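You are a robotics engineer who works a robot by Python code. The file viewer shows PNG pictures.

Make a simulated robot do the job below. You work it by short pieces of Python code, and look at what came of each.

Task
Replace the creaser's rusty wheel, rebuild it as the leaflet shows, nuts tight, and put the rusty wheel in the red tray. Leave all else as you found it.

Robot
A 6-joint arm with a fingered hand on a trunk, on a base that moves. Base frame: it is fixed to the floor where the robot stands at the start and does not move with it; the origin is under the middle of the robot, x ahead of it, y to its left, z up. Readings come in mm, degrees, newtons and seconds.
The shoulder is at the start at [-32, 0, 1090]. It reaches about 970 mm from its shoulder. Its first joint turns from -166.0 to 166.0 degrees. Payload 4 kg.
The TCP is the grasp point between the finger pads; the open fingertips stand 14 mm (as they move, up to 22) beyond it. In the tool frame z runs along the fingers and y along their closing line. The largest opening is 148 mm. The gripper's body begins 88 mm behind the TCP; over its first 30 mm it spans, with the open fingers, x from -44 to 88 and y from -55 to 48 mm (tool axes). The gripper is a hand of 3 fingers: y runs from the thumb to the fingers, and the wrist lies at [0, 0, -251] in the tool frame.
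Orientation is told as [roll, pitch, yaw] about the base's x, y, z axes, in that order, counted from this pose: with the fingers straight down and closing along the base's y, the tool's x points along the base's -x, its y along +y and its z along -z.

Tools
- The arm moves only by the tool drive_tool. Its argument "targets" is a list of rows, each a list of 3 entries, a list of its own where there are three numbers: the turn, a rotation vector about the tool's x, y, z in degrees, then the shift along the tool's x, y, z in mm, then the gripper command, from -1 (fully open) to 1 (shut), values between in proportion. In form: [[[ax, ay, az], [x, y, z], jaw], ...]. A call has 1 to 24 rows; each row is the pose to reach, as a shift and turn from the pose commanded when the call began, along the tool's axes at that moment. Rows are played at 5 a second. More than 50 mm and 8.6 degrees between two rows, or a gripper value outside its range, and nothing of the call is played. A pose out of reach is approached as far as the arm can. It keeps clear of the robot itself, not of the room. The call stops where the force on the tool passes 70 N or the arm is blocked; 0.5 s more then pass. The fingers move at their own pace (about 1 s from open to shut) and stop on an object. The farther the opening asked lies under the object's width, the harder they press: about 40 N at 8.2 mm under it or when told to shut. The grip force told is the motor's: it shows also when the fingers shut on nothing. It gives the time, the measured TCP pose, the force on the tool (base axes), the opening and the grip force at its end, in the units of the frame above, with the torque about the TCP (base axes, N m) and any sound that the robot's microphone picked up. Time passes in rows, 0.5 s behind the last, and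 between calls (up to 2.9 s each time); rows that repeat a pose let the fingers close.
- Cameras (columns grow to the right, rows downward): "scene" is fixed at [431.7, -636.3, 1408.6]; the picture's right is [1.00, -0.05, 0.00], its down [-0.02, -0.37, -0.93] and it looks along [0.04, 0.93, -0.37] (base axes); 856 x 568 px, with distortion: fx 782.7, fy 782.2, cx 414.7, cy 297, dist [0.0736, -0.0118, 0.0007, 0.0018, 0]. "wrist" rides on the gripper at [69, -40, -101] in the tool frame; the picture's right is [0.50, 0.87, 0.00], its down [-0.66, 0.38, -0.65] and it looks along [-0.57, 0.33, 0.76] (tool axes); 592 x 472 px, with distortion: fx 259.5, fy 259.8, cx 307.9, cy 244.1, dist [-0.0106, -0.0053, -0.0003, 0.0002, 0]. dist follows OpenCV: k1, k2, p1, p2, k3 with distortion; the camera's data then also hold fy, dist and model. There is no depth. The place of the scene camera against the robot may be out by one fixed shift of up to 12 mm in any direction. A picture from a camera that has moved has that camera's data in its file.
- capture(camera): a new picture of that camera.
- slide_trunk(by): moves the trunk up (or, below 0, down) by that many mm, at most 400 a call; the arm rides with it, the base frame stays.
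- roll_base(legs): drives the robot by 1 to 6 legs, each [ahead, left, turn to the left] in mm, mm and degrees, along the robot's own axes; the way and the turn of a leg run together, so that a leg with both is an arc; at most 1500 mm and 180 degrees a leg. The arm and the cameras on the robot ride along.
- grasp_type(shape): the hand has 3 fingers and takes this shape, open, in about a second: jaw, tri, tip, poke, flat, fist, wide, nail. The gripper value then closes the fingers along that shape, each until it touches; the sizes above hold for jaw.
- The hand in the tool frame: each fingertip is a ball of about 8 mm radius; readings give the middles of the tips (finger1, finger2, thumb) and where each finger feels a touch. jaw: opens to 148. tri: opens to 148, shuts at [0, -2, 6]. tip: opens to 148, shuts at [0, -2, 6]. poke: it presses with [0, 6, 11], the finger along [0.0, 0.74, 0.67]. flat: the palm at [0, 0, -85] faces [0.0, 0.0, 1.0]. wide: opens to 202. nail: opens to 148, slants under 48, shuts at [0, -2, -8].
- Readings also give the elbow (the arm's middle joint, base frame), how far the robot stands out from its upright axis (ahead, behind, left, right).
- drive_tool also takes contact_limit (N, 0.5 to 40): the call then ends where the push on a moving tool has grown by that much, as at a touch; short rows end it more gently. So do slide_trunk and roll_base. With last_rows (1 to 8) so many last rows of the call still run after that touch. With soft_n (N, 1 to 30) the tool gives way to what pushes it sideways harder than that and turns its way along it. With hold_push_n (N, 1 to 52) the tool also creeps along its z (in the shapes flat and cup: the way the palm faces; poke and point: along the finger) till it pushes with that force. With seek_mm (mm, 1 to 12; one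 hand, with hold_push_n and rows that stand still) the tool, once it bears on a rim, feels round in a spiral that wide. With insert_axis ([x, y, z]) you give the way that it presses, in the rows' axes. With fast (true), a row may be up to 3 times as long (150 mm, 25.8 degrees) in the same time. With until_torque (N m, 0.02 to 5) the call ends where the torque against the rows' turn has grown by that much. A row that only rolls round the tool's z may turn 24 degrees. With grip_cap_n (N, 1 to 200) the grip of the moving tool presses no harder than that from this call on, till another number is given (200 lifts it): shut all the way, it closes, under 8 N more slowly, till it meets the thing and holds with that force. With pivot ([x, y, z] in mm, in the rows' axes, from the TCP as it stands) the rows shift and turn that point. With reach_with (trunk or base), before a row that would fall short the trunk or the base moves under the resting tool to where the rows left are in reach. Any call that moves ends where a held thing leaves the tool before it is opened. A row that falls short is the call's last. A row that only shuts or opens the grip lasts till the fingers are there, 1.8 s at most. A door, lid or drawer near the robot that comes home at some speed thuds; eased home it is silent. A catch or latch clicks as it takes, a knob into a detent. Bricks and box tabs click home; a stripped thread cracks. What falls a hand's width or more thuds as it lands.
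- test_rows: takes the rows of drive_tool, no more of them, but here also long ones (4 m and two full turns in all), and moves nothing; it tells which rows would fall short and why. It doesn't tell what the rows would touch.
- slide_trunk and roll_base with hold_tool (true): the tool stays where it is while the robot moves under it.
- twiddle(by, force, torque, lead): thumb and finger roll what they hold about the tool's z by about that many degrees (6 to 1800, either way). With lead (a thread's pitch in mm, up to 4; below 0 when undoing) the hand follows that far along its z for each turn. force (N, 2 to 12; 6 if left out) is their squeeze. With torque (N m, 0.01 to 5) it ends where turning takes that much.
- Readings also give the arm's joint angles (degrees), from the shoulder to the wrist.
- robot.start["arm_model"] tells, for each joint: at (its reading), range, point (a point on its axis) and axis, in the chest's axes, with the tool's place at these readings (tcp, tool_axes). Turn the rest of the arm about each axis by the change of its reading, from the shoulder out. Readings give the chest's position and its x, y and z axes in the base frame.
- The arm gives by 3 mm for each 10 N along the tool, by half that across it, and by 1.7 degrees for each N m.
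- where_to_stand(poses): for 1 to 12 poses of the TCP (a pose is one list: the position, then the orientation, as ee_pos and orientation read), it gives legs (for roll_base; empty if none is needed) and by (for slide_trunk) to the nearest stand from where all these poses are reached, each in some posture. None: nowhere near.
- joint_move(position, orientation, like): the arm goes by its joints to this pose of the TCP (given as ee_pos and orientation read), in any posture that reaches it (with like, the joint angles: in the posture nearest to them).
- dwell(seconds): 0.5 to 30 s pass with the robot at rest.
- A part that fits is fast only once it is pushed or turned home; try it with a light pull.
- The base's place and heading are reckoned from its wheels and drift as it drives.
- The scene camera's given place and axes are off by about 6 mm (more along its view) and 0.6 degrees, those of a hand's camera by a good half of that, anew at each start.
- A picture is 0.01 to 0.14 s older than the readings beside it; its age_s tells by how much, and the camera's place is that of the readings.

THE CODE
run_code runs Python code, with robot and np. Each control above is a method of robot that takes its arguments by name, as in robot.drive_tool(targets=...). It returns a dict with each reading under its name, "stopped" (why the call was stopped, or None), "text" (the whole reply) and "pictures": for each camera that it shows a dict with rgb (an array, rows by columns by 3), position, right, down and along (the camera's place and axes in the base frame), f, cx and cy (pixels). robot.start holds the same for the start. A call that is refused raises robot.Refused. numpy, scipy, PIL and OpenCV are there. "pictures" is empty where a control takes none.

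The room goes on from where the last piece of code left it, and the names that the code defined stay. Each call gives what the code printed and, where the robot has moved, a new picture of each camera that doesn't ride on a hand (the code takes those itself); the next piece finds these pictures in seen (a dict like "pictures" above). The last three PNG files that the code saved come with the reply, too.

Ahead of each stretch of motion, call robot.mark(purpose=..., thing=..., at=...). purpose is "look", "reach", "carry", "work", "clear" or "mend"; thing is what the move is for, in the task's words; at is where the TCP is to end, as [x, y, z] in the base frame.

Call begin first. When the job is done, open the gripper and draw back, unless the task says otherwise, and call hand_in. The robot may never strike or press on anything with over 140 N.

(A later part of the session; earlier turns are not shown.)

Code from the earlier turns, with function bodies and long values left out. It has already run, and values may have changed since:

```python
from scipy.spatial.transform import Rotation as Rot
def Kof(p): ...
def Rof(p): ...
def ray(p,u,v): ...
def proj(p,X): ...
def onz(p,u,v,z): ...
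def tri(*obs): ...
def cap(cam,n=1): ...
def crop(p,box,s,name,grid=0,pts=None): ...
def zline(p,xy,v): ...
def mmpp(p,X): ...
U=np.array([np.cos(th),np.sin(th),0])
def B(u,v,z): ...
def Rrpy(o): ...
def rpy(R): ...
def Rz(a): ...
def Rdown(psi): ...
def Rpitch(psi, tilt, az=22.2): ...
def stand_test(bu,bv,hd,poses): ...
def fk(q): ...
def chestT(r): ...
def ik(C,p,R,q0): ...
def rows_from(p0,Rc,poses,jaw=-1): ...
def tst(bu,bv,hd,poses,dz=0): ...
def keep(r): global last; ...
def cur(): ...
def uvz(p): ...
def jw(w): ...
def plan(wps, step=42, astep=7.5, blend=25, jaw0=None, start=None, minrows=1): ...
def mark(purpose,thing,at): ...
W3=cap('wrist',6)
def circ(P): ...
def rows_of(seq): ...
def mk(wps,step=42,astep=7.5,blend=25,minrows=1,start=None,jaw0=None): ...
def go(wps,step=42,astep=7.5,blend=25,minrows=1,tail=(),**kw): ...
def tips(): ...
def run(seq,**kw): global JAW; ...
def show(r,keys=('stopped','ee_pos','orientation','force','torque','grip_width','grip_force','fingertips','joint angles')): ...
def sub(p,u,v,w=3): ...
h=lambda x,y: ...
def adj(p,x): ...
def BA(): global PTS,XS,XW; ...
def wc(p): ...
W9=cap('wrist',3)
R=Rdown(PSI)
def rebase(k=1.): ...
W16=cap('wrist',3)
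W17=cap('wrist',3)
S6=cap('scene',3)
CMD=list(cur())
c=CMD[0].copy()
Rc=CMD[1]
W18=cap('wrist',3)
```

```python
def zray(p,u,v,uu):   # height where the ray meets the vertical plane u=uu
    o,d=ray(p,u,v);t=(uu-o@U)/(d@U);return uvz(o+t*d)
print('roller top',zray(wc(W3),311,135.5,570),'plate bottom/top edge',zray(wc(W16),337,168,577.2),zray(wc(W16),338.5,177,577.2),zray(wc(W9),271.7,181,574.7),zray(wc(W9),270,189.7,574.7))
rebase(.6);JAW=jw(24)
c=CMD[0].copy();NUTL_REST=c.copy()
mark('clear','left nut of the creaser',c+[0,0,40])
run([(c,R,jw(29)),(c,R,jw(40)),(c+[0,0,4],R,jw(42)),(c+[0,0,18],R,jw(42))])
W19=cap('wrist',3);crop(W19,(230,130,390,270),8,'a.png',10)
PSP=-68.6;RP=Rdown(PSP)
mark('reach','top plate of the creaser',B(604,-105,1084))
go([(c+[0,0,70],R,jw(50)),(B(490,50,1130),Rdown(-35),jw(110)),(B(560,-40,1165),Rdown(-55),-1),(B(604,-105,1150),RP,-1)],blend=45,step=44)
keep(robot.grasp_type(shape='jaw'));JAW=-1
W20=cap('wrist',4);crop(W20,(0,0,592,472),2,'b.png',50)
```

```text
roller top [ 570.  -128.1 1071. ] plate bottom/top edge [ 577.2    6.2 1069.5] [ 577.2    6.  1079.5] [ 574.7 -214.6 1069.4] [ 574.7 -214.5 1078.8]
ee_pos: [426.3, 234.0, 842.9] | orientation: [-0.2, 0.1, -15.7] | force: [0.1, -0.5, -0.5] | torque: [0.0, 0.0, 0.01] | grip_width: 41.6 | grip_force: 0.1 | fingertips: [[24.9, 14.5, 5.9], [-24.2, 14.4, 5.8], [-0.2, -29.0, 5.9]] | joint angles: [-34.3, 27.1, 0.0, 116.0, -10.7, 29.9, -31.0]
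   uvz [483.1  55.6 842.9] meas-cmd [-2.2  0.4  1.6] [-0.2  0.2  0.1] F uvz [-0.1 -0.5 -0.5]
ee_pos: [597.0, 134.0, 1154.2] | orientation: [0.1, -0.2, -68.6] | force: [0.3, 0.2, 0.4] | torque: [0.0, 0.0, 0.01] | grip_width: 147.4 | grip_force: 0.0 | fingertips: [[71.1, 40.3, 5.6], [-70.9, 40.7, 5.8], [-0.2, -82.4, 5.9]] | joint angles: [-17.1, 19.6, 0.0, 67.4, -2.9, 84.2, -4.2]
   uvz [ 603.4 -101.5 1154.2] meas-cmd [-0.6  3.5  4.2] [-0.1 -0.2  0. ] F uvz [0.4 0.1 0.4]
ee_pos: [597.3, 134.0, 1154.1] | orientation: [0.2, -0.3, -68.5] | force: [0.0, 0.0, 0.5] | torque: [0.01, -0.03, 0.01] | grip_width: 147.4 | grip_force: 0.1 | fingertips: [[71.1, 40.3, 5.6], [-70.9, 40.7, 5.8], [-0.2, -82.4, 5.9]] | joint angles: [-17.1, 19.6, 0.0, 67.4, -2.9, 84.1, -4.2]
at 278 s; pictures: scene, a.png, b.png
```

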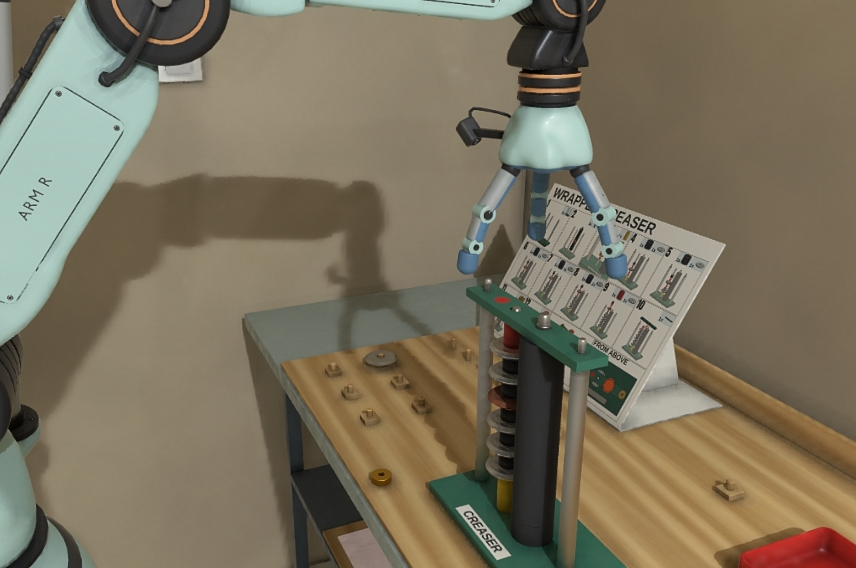

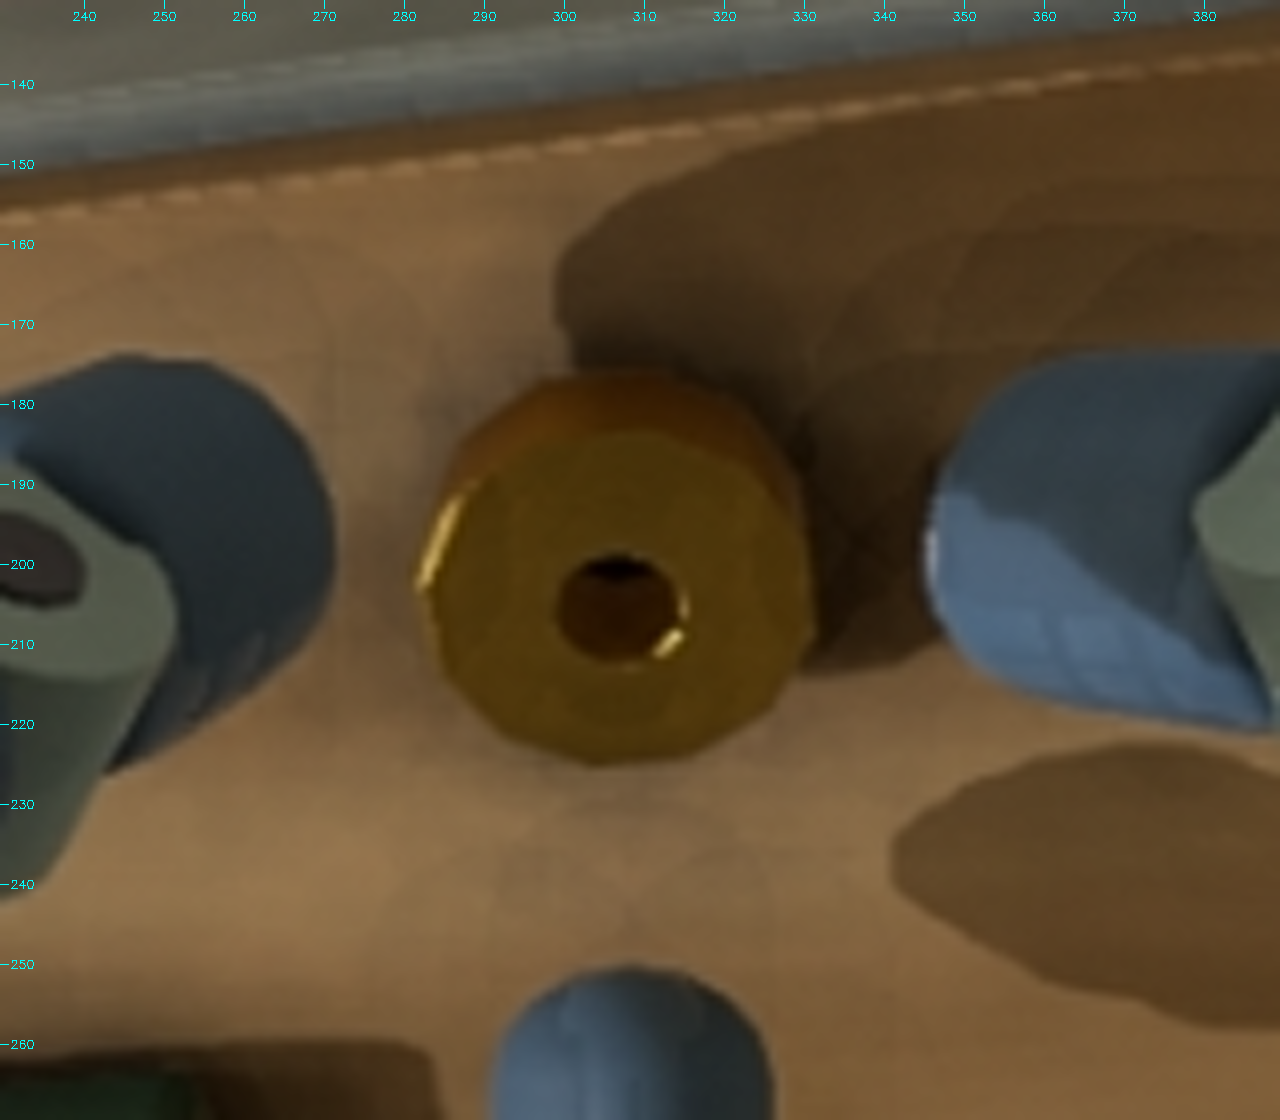

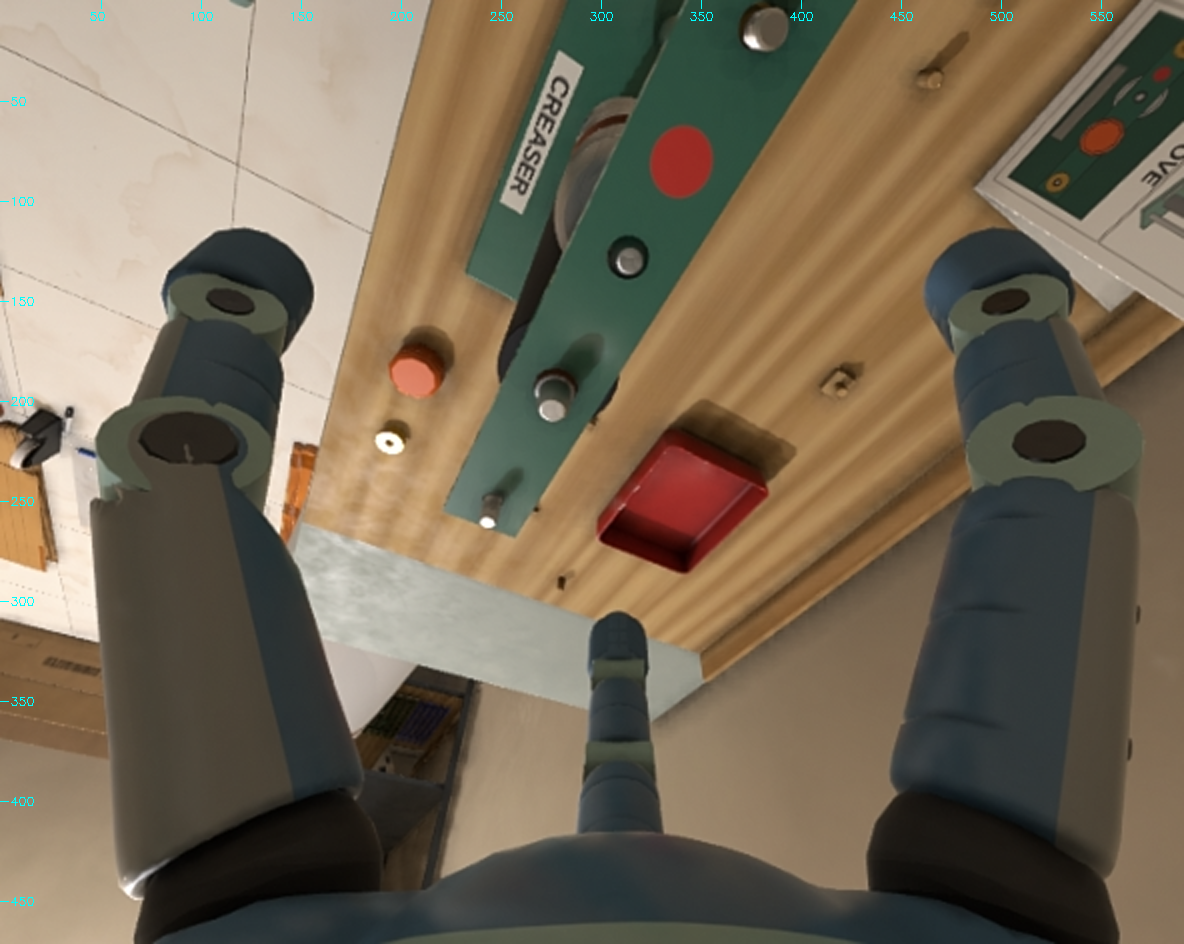

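```python
print('nutL rest',uvz(onz(wc(W19),306.8,205.5,817.7)))
rebase(.6)
mark('reach','top plate of the creaser',B(604,-90,1084))
go([(B(604,-90,1118),RP,jw(80)),(B(604,-90,1096),RP,jw(80))],step=14,blend=10)
rebase(.7)
go([(B(604,-90,1083.7),RP,jw(80))],step=4,contact_limit=3)
W21=cap('wrist',3);crop(W21,(100,40,500,360),3,'a.png',20);tips()
```

```text
nutL rest [484.9  54.9 817.7]
ee_pos: [593.8, 143.5, 1095.0] | orientation: [0.2, -0.3, -68.5] | force: [0.5, 0.3, 0.2] | torque: [0.01, -0.03, 0.03] | grip_width: 79.0 | grip_force: 0.1 | fingertips: [[37.0, 20.5, 5.0], [-38.7, 22.4, 5.4], [0.2, -50.5, 5.1]] | joint angles: [-18.0, 20.4, 0.0, 75.7, -3.2, 75.1, -2.9]
   uvz [ 604.   -91.5 1095. ] meas-cmd [ 0.  -1.5 -1. ] [-0.2 -0.3  0.1] F uvz [0.6 0.1 0.2]
ee_pos: [592.5, 147.2, 1084.6] | orientation: [-0.3, 0.0, -68.5] | force: [0.2, 2.2, 0.4] | torque: [-0.02, -0.03, 0.04] | grip_width: 79.6 | grip_force: 0.0 | fingertips: [[40.6, 23.4, 6.2], [-41.4, 24.0, 6.4], [0.1, -47.5, 6.3]] | joint angles: [-18.2, 20.9, 0.0, 76.8, -3.0, 73.9, -2.7]
   uvz [ 604.2  -87.6 1084.6] meas-cmd [0.2 2.4 0.9] [-0.1  0.3  0.1] F uvz [1.  2.  0.4]
   tips centre uvz [ 604.1  -88.2 1078.3] r 47.4 z [1078.3 1078.1 1078.5]
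at 281 s; pictures: scene, a.png
```

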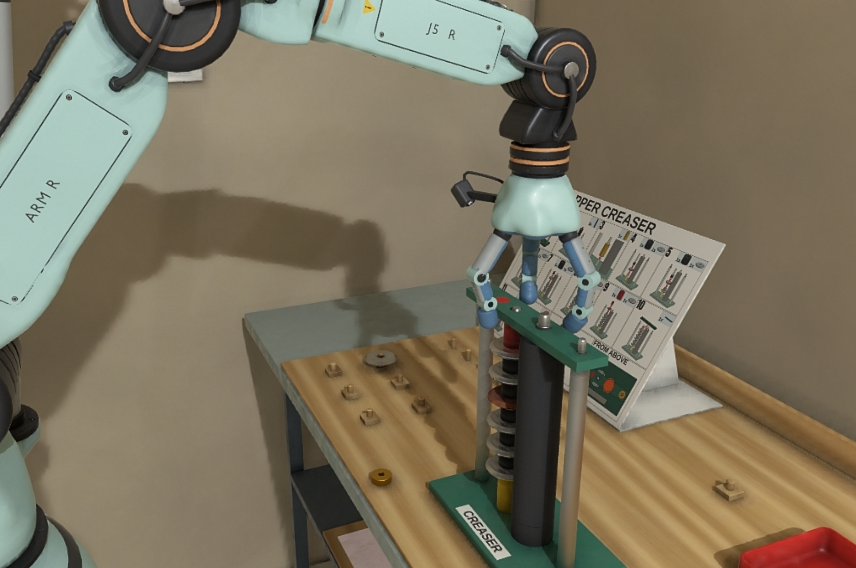

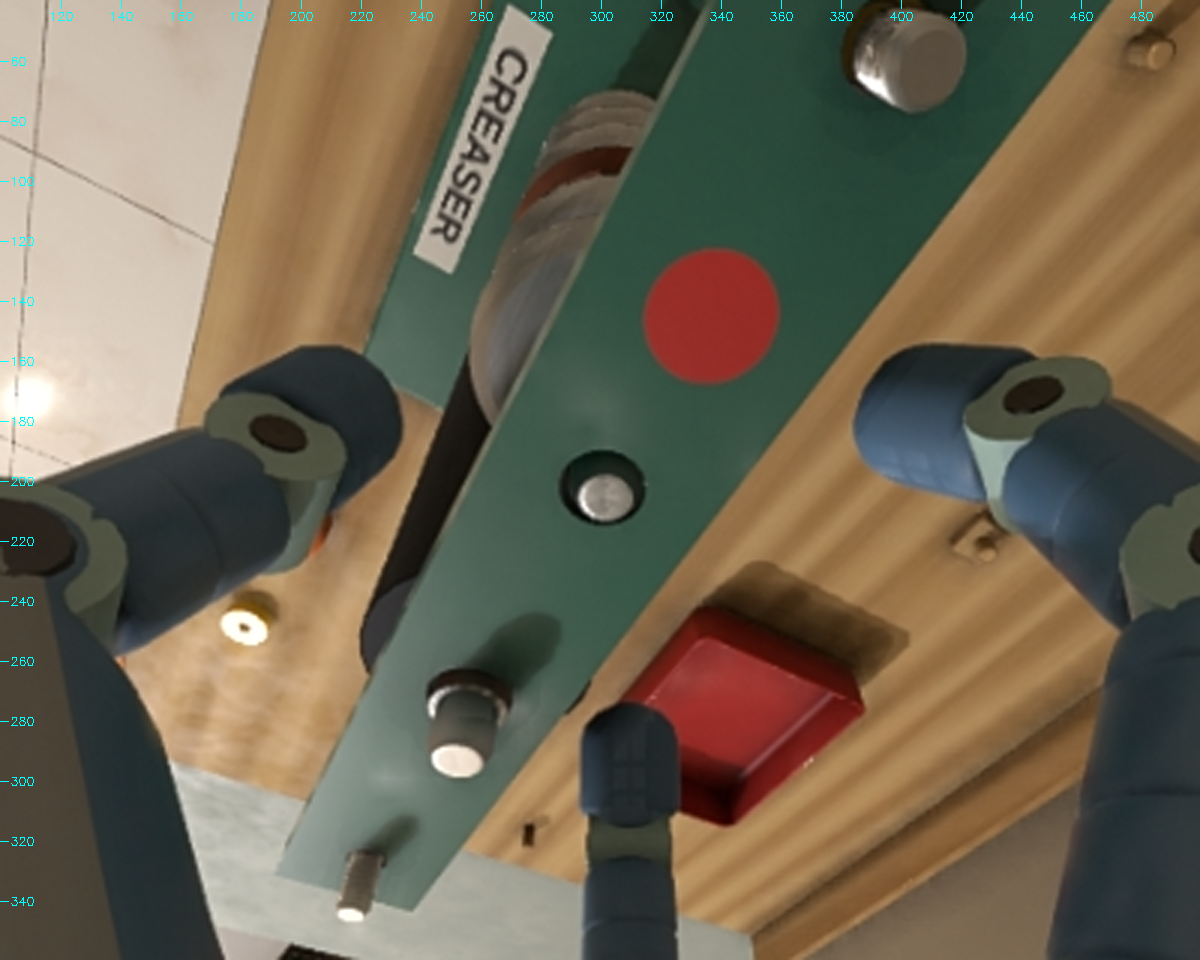

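```python
c=CMD[0].copy()-[0,0,.5]
run([(c,RP,jw(56)),(c,RP,1),(c,RP,1),(c,RP,1)],grip_cap_n=25);tips()
W22=cap('wrist',3);crop(W22,(100,40,500,360),3,'a.png',20)
S6=cap('scene',3);crop(S6,(450,250,630,400),6,'c.png',10)
```

```text
ee_pos: [593.0, 146.7, 1085.7] | orientation: [-0.2, -0.1, -68.5] | force: [2.5, 0.7, 3.4] | torque: [0.04, -0.02, 0.02] | grip_width: 40.9 | grip_force: 25.4 | fingertips: [[5.2, 12.1, -0.1], [-7.3, 13.4, -1.3], [-0.3, -32.5, 5.7]] | joint angles: [-18.1, 20.9, 0.0, 76.6, -3.0, 74.0, -2.7]
   > mean force: [1.09, 0.5, 2.66]
   > touch: [[4.6, 7.5, 7.0], [-5.5, 7.5, 6.8], [-0.3, -27.7, 5.5]]
   uvz [ 604.5  -88.2 1085.7] meas-cmd [0.5 1.8 2.5] [-0.2  0.1  0.1] F uvz [ 2.6 -0.3  3.4]
   tips centre uvz [ 594.9  -91.5 1084.3] r 23.2 z [1085.7 1087.  1080.1]
at 283 s; pictures: scene, a.png, c.png
```

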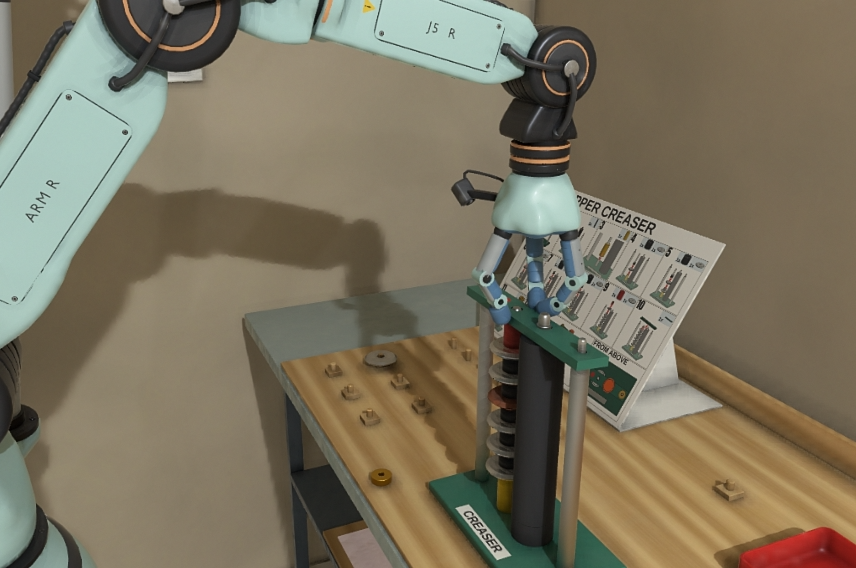

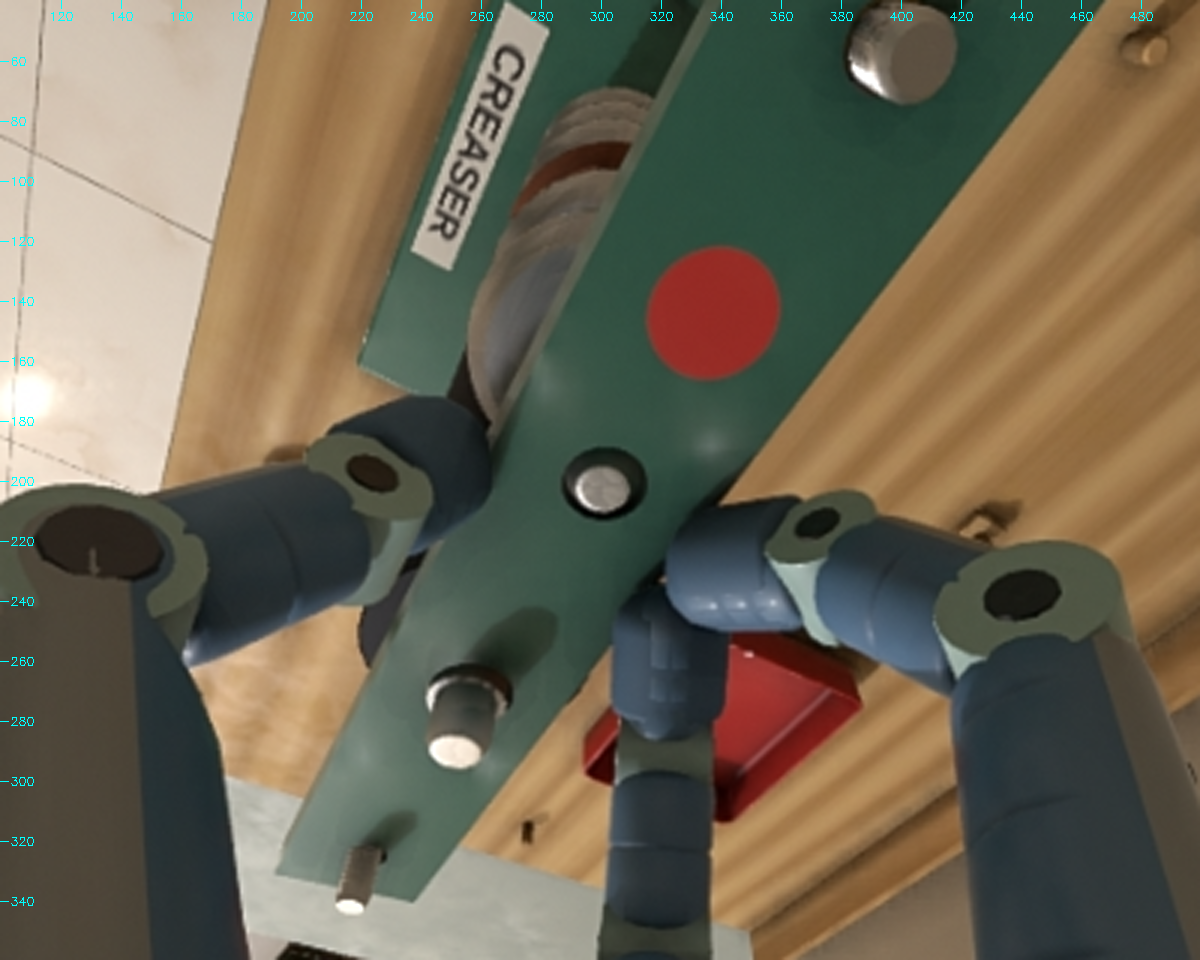

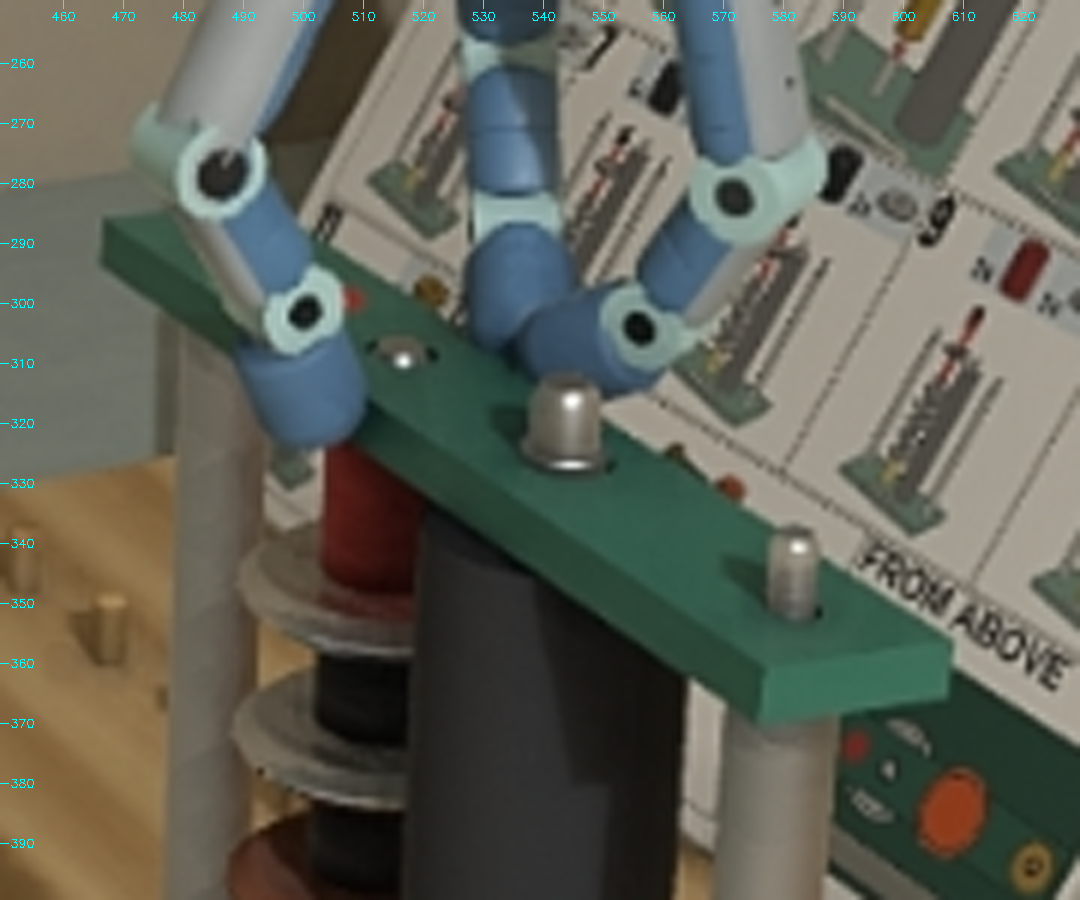

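```python
mark('mend','top plate of the creaser',B(603.5,-85,1081))
c=CMD[0].copy()
run([(c,RP,jw(66))],grip_cap_n=12)
t=B(603.5,-86.5,1079.8)
run([((c+t)/2,RP,jw(66)),(t,RP,jw(66))],contact_limit=4);tips()
```

```text
ee_pos: [592.2, 145.5, 1084.6] | orientation: [-0.3, 0.0, -68.5] | force: [-0.2, -0.1, 0.1] | torque: [-0.02, 0.01, -0.01] | grip_width: 66.7 | grip_force: 0.0 | fingertips: [[34.6, 21.8, 5.2], [-35.1, 21.2, 6.3], [-0.4, -41.0, 6.6]] | joint angles: [-18.1, 20.9, 0.0, 76.8, -3.0, 73.9, -2.7]
   > mean force: [0.23, 0.0, 1.42]
   uvz [ 603.3  -89.  1084.6] meas-cmd [-0.7  1.   1.4] [-0.1  0.3  0.1] F uvz [-0.2 -0.   0.1]
ee_pos: [590.1, 148.9, 1080.0] | orientation: [-0.3, -0.1, -68.5] | force: [-0.7, -0.8, 0.1] | torque: [-0.02, -0.02, 0.0] | grip_width: 66.3 | grip_force: 0.1 | fingertips: [[35.1, 21.8, 5.5], [-35.1, 21.2, 6.3], [-0.4, -41.0, 6.6]] | joint angles: [-18.5, 20.8, 0.0, 77.5, -3.1, 73.3, -2.2]
   uvz [ 602.6  -85.1 1080. ] meas-cmd [-0.9  1.4  0.2] [-0.2  0.2  0.1] F uvz [-1.  -0.5  0.1]
   tips centre uvz [ 602.7  -84.9 1073.9] r 41.1 z [1074.3 1073.7 1073.6]
at 285 s; pictures: scene
```

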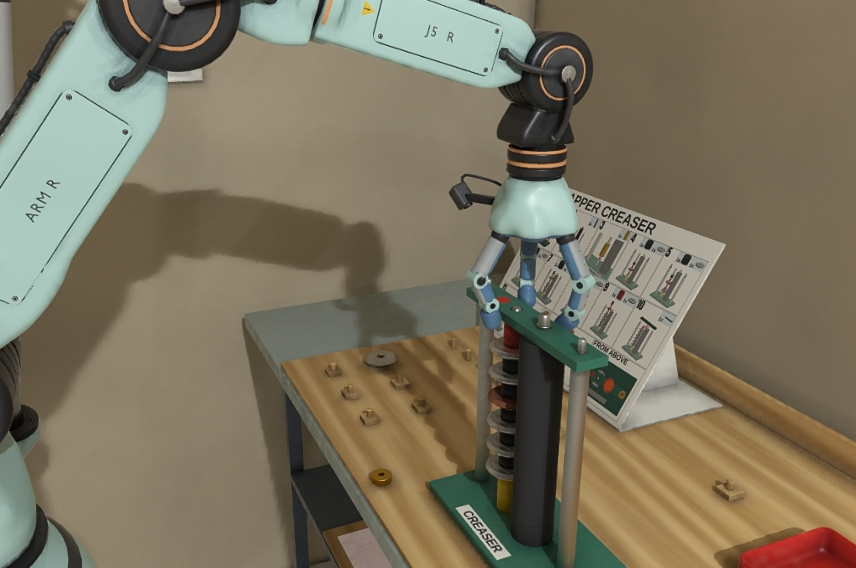

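```python
c=CMD[0].copy()
run([(c,RP,jw(40)),(c,RP,jw(40)),(c,RP,jw(40))],grip_cap_n=12);tips()
W22=cap('wrist',3);crop(W22,(100,40,500,360),3,'a.png',20)
S6=cap('scene',3);crop(S6,(450,250,630,400),6,'c.png',10)
```

```text
ee_pos: [590.2, 148.8, 1079.8] | orientation: [-0.3, 0.0, -68.5] | force: [0.2, 0.4, 0.0] | torque: [0.02, 0.0, 0.03] | grip_width: 45.3 | grip_force: 11.7 | fingertips: [[19.5, 14.3, 3.9], [-18.8, 13.8, 4.6], [0.4, -31.7, 5.4]] | joint angles: [-18.5, 20.9, 0.0, 77.5, -3.0, 73.3, -2.3]
   > mean force: [0.18, 0.03, -0.08]
   > touch: [[19.5, 9.5, 4.3], [-18.7, 9.6, 4.6], [-0.3, -27.2, 5.5]]
   uvz [ 602.7  -85.2 1079.8] meas-cmd [-0.8  1.3  0. ] [-0.1  0.3  0.1] F uvz [0.3 0.3 0. ]
   tips centre uvz [ 597.8  -84.6 1075.2] r 26.9 z [1075.8 1075.1 1074.6]
at 287 s; pictures: scene, a.png, c.png
```

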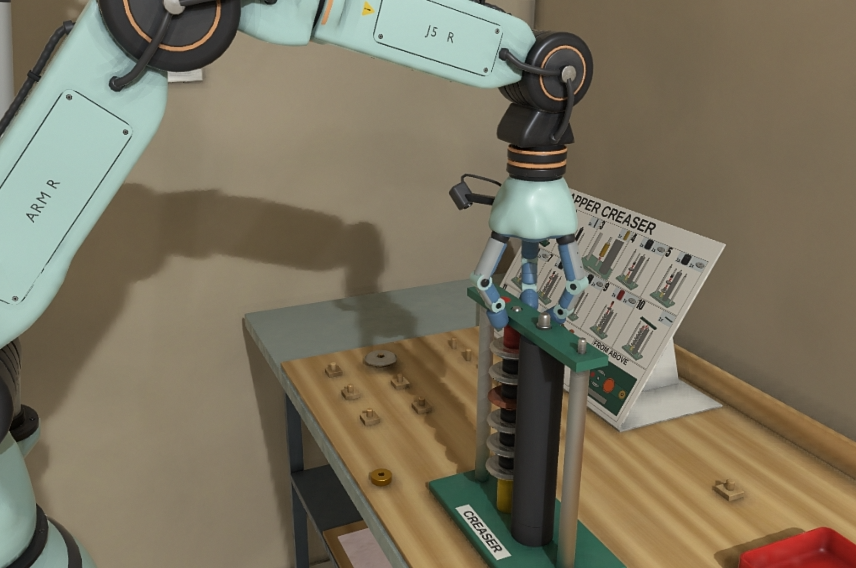

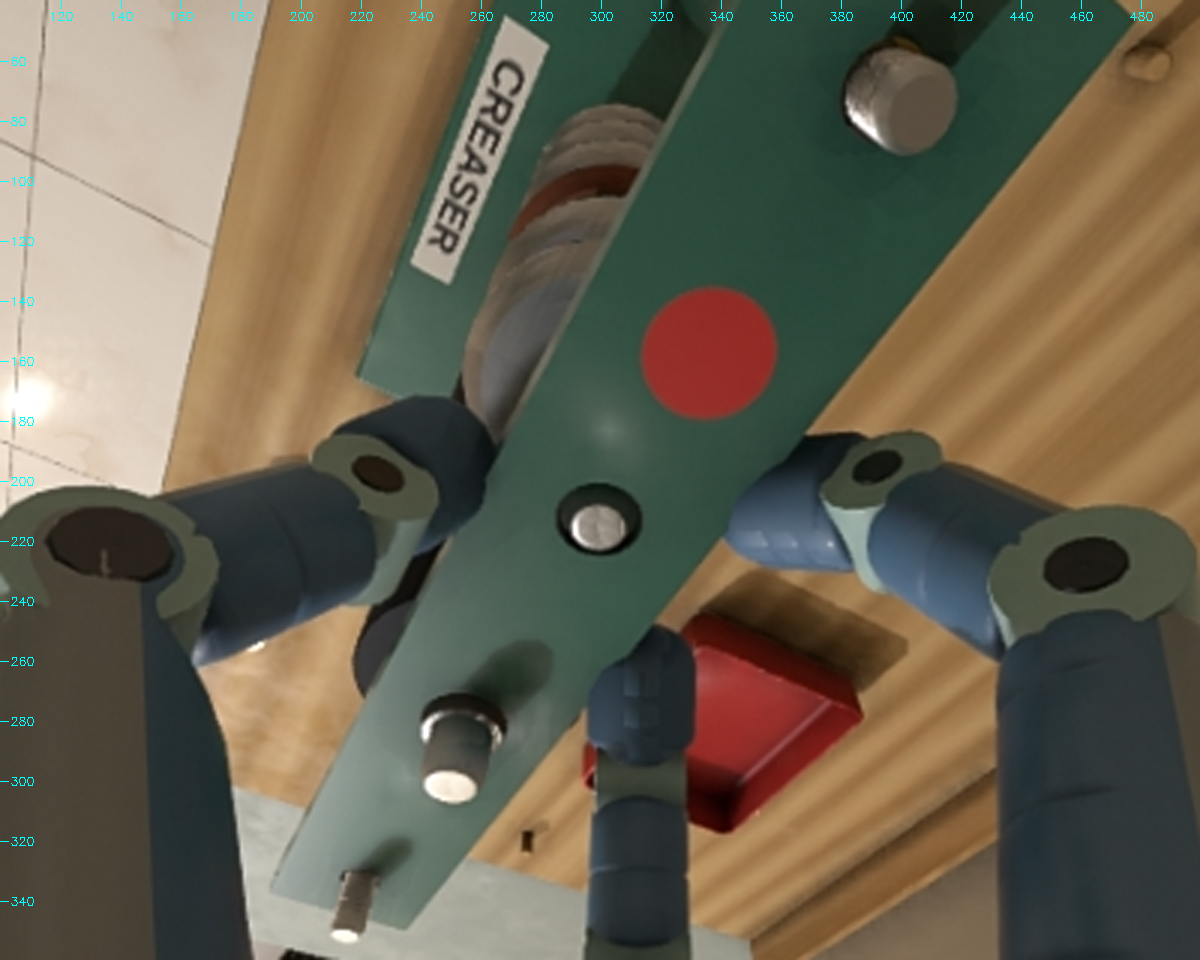

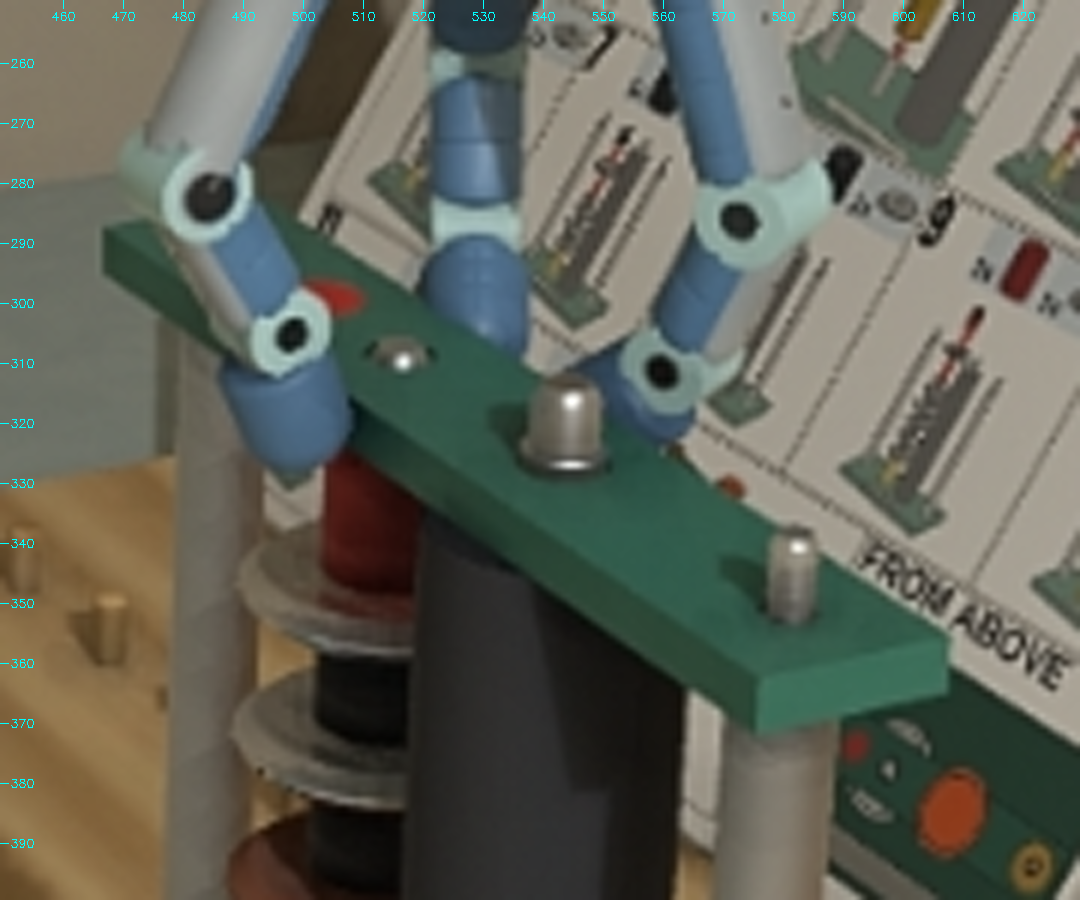

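```python
PLATE0=dict(pose=cur(),cmd=CMD[0].copy(),W=W22)
mark('carry','top plate of the creaser',B(675,-357,827))
c=CMD[0].copy()
go([(c+[0,0,8],RP,jw(40))],step=3,contact_limit=10);tips()
W23=cap('wrist',3);crop(W23,(100,40,500,360),3,'a.png',20)
S6=cap('scene',3);crop(S6,(450,250,630,400),6,'c.png',10)
```

```text
ee_pos: [590.8, 149.5, 1088.3] | orientation: [-0.3, 0.0, -68.5] | force: [-0.1, 1.1, -2.2] | torque: [0.05, 0.01, 0.01] | grip_width: 44.2 | grip_force: 12.4 | fingertips: [[15.8, 14.8, 2.0], [-16.2, 14.5, 3.0], [0.4, -31.7, 5.4]] | joint angles: [-18.5, 20.6, 0.0, 76.7, -3.0, 74.3, -2.3]
   > touch: [[16.3, 9.3, 3.0], [-16.2, 8.9, 2.8], [-0.1, -27.4, 5.2]]
   uvz [ 603.5  -84.8 1088.3] meas-cmd [-0.   1.7  0.5] [-0.1  0.3  0.1] F uvz [ 0.3  1.1 -2.2]
   tips centre uvz [ 597.7  -84.7 1084.8] r 25.9 z [1086.2 1085.2 1083.1]
at 288 s; pictures: scene, a.png, c.png
```

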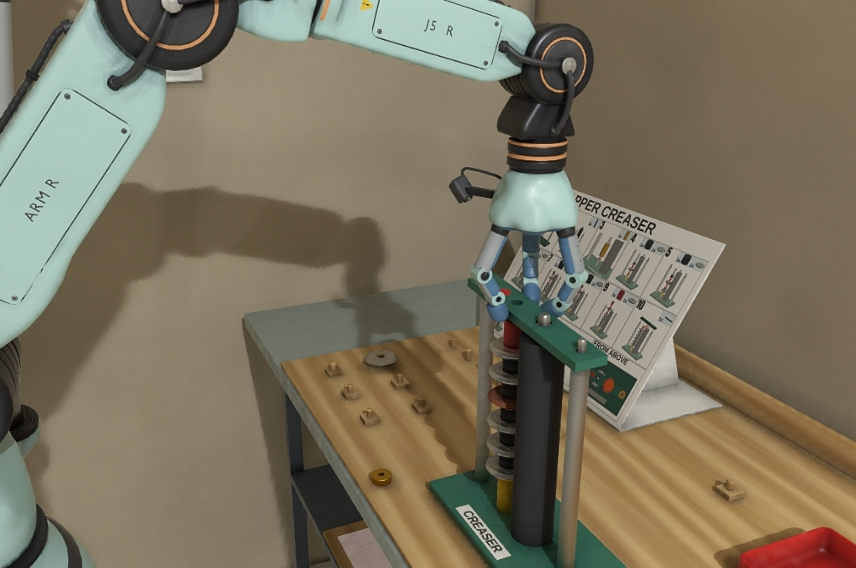

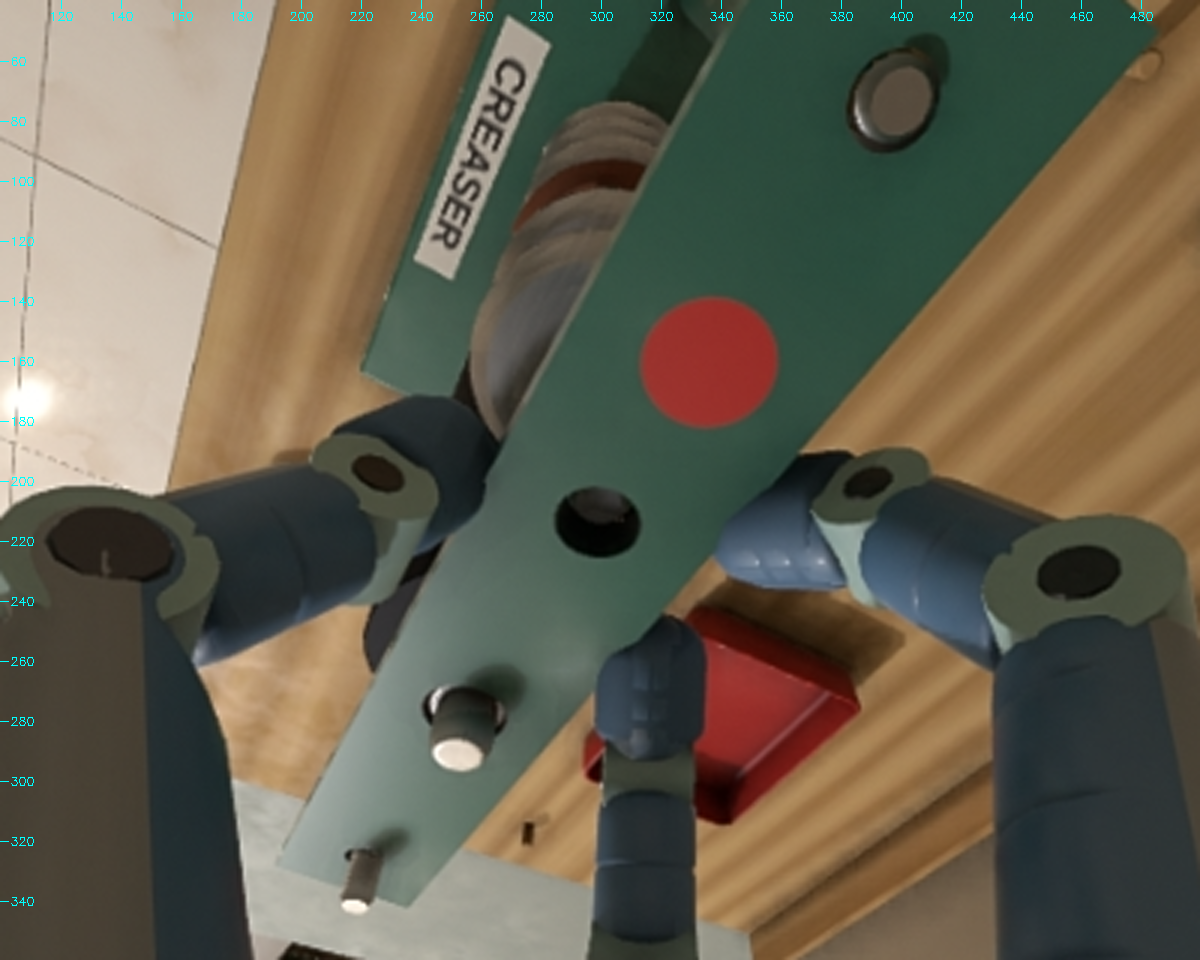

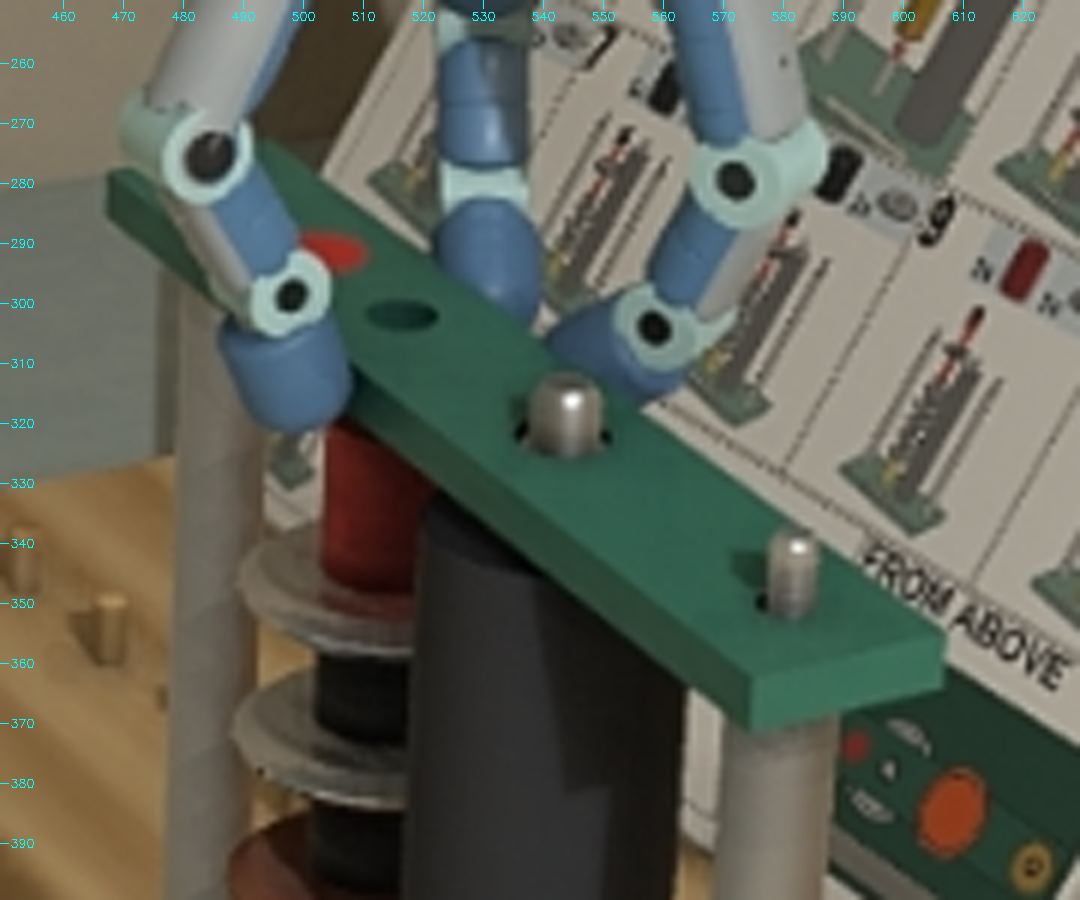

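```python
r=keep(robot.dwell(seconds=2));tips()
W24=cap('wrist',3);crop(W24,(100,40,500,360),3,'a.png',20)
S7=cap('scene',3);crop(S7,(450,250,630,400),6,'c.png',10)
```

```text
ee_pos: [590.9, 149.6, 1088.2] | orientation: [-0.3, 0.0, -68.5] | force: [0.2, 0.2, -1.4] | torque: [0.07, 0.03, -0.01] | grip_width: 43.8 | grip_force: 11.4 | fingertips: [[16.6, 13.9, 2.3], [-16.2, 14.5, 3.0], [0.4, -31.7, 5.4]] | joint angles: [-18.5, 20.6, 0.0, 76.7, -3.0, 74.3, -2.3]
   > mean force: [0.01, 0.08, -1.89]
   > touch: [[16.3, 8.3, 3.4], [-16.0, 9.3, 3.0], [0.3, -26.8, 5.1]]
   tips centre uvz [ 597.8  -84.8 1084.6] r 25.9 z [1085.8 1085.1 1083. ]
at 290 s; pictures: scene, a.png, c.png
```

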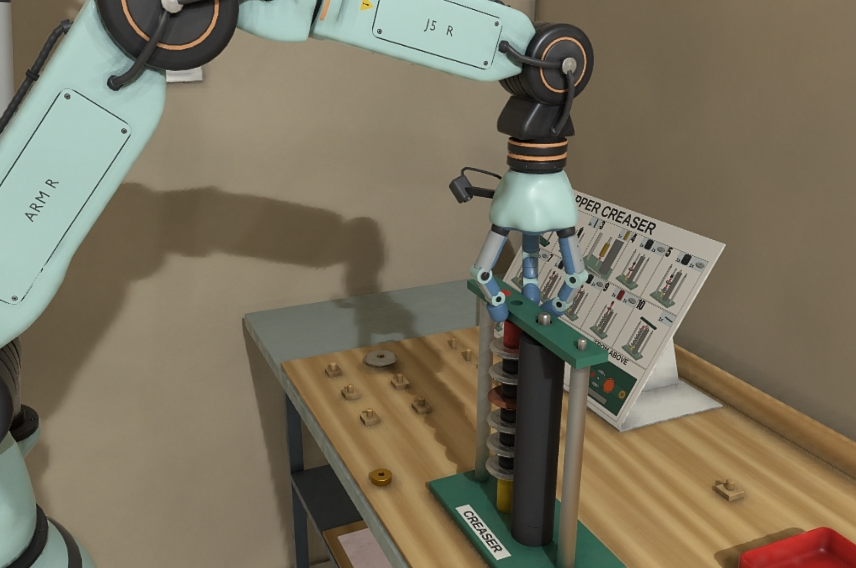

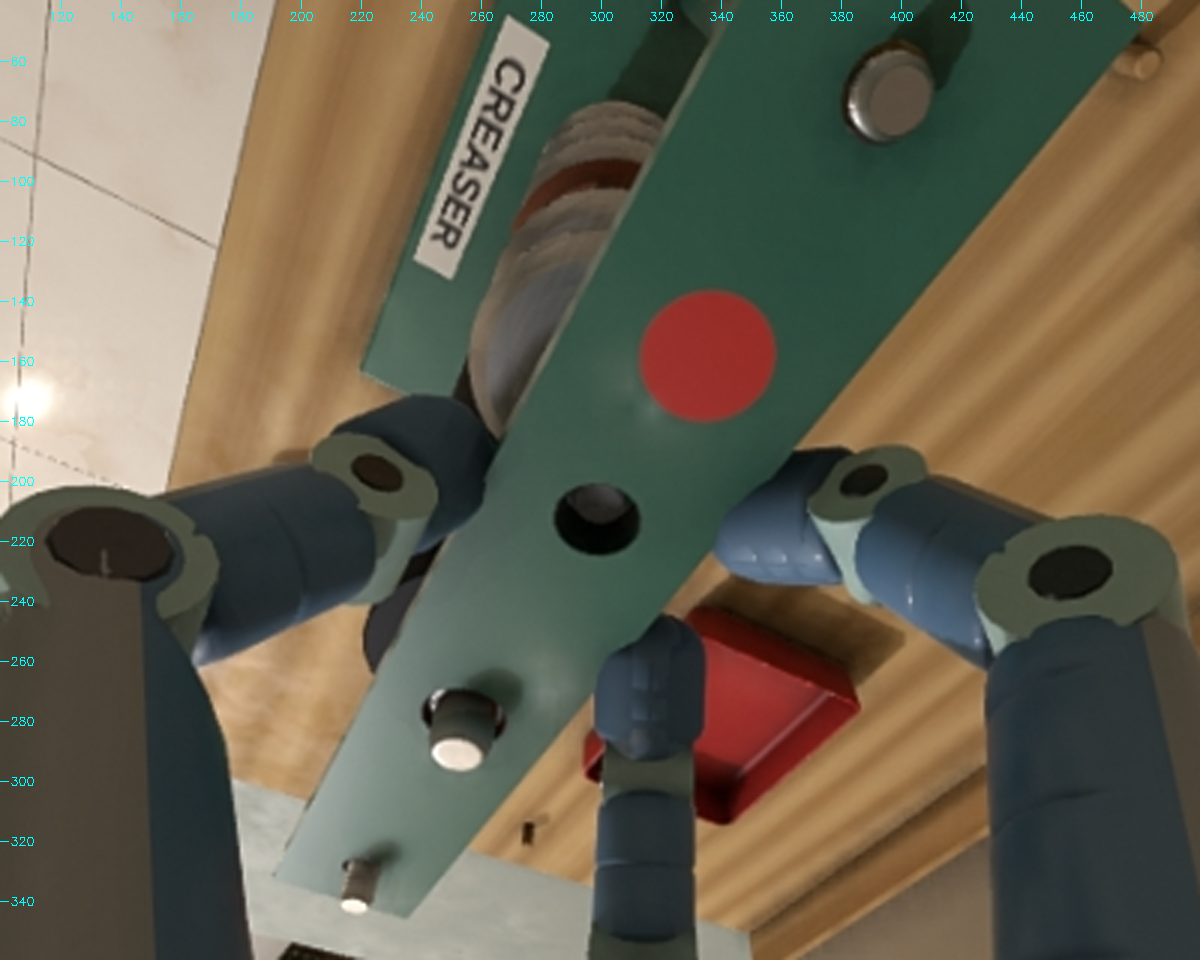

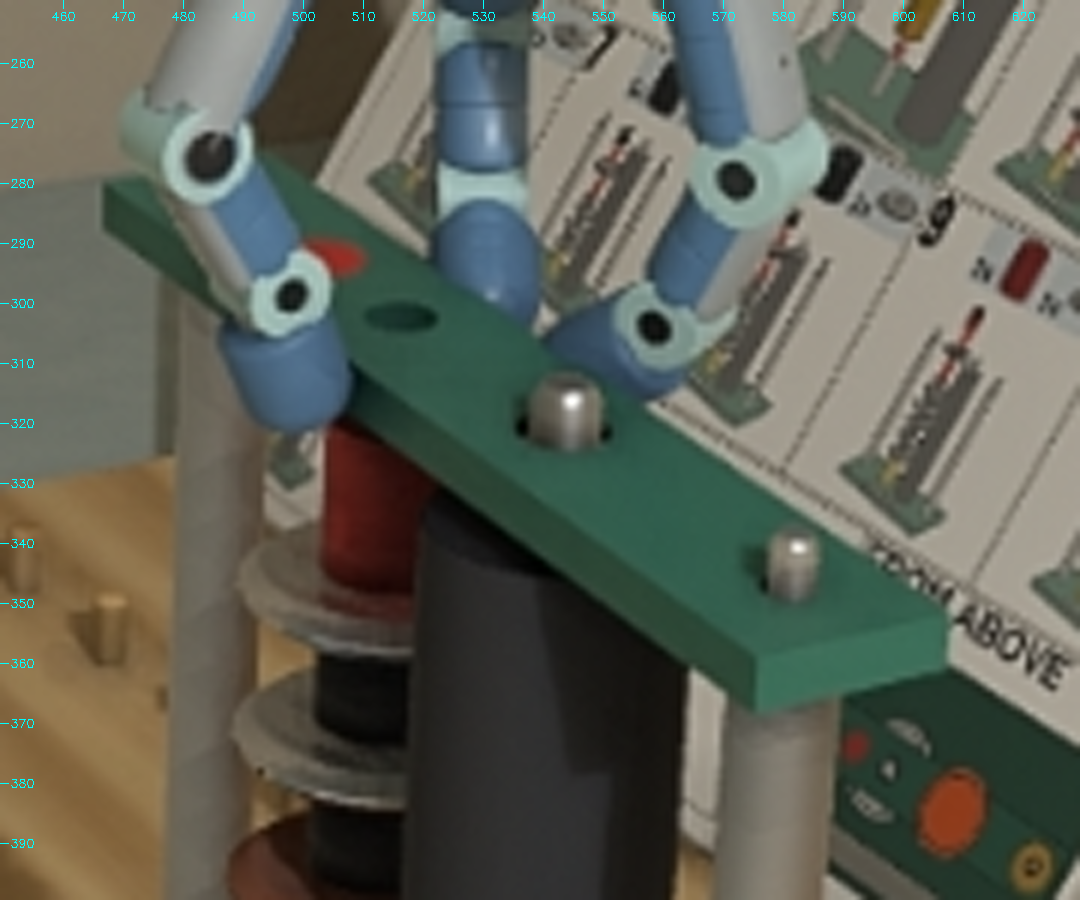

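```python
def Rax(ax,deg): return Rot.from_rotvec(np.array(ax)*np.radians(deg)).as_matrix()
RPL=Rax(U,-1.4)@RP
c=CMD[0].copy()
go([(c+[0,0,6],RPL,jw(40)),(c+[0,0,27],RPL,jw(40))],step=2.5,contact_limit=6);tips()
W25=cap('wrist',3);crop(W25,(100,40,500,360),3,'a.png',20)
S7=cap('scene',3);crop(S7,(450,230,630,380),6,'c.png',10)
```

```text
ee_pos: [590.9, 149.4, 1115.8] | orientation: [-0.5, -1.4, -68.6] | force: [-0.2, -0.8, -1.1] | torque: [0.05, 0.02, 0.03] | grip_width: 43.7 | grip_force: 11.9 | fingertips: [[15.2, 13.5, 3.8], [-16.2, 14.5, 3.0], [0.4, -31.7, 5.4]] | joint angles: [-19.3, 20.1, 0.0, 73.1, -4.5, 78.5, -1.3]
   > touch: [[14.8, 9.8, 2.5], [-15.7, 8.0, 3.5], [-0.5, -27.7, 5.4]]
   uvz [ 603.5  -84.9 1115.8] meas-cmd [0.  1.6 1. ] [-0.2  0.5 -0. ] F uvz [-0.5 -0.7 -1.1]
   tips centre uvz [ 597.3  -86.1 1111.8] r 25.6 z [1111.5 1113.1 1110.7]
at 293 s; pictures: scene, a.png, c.png
```

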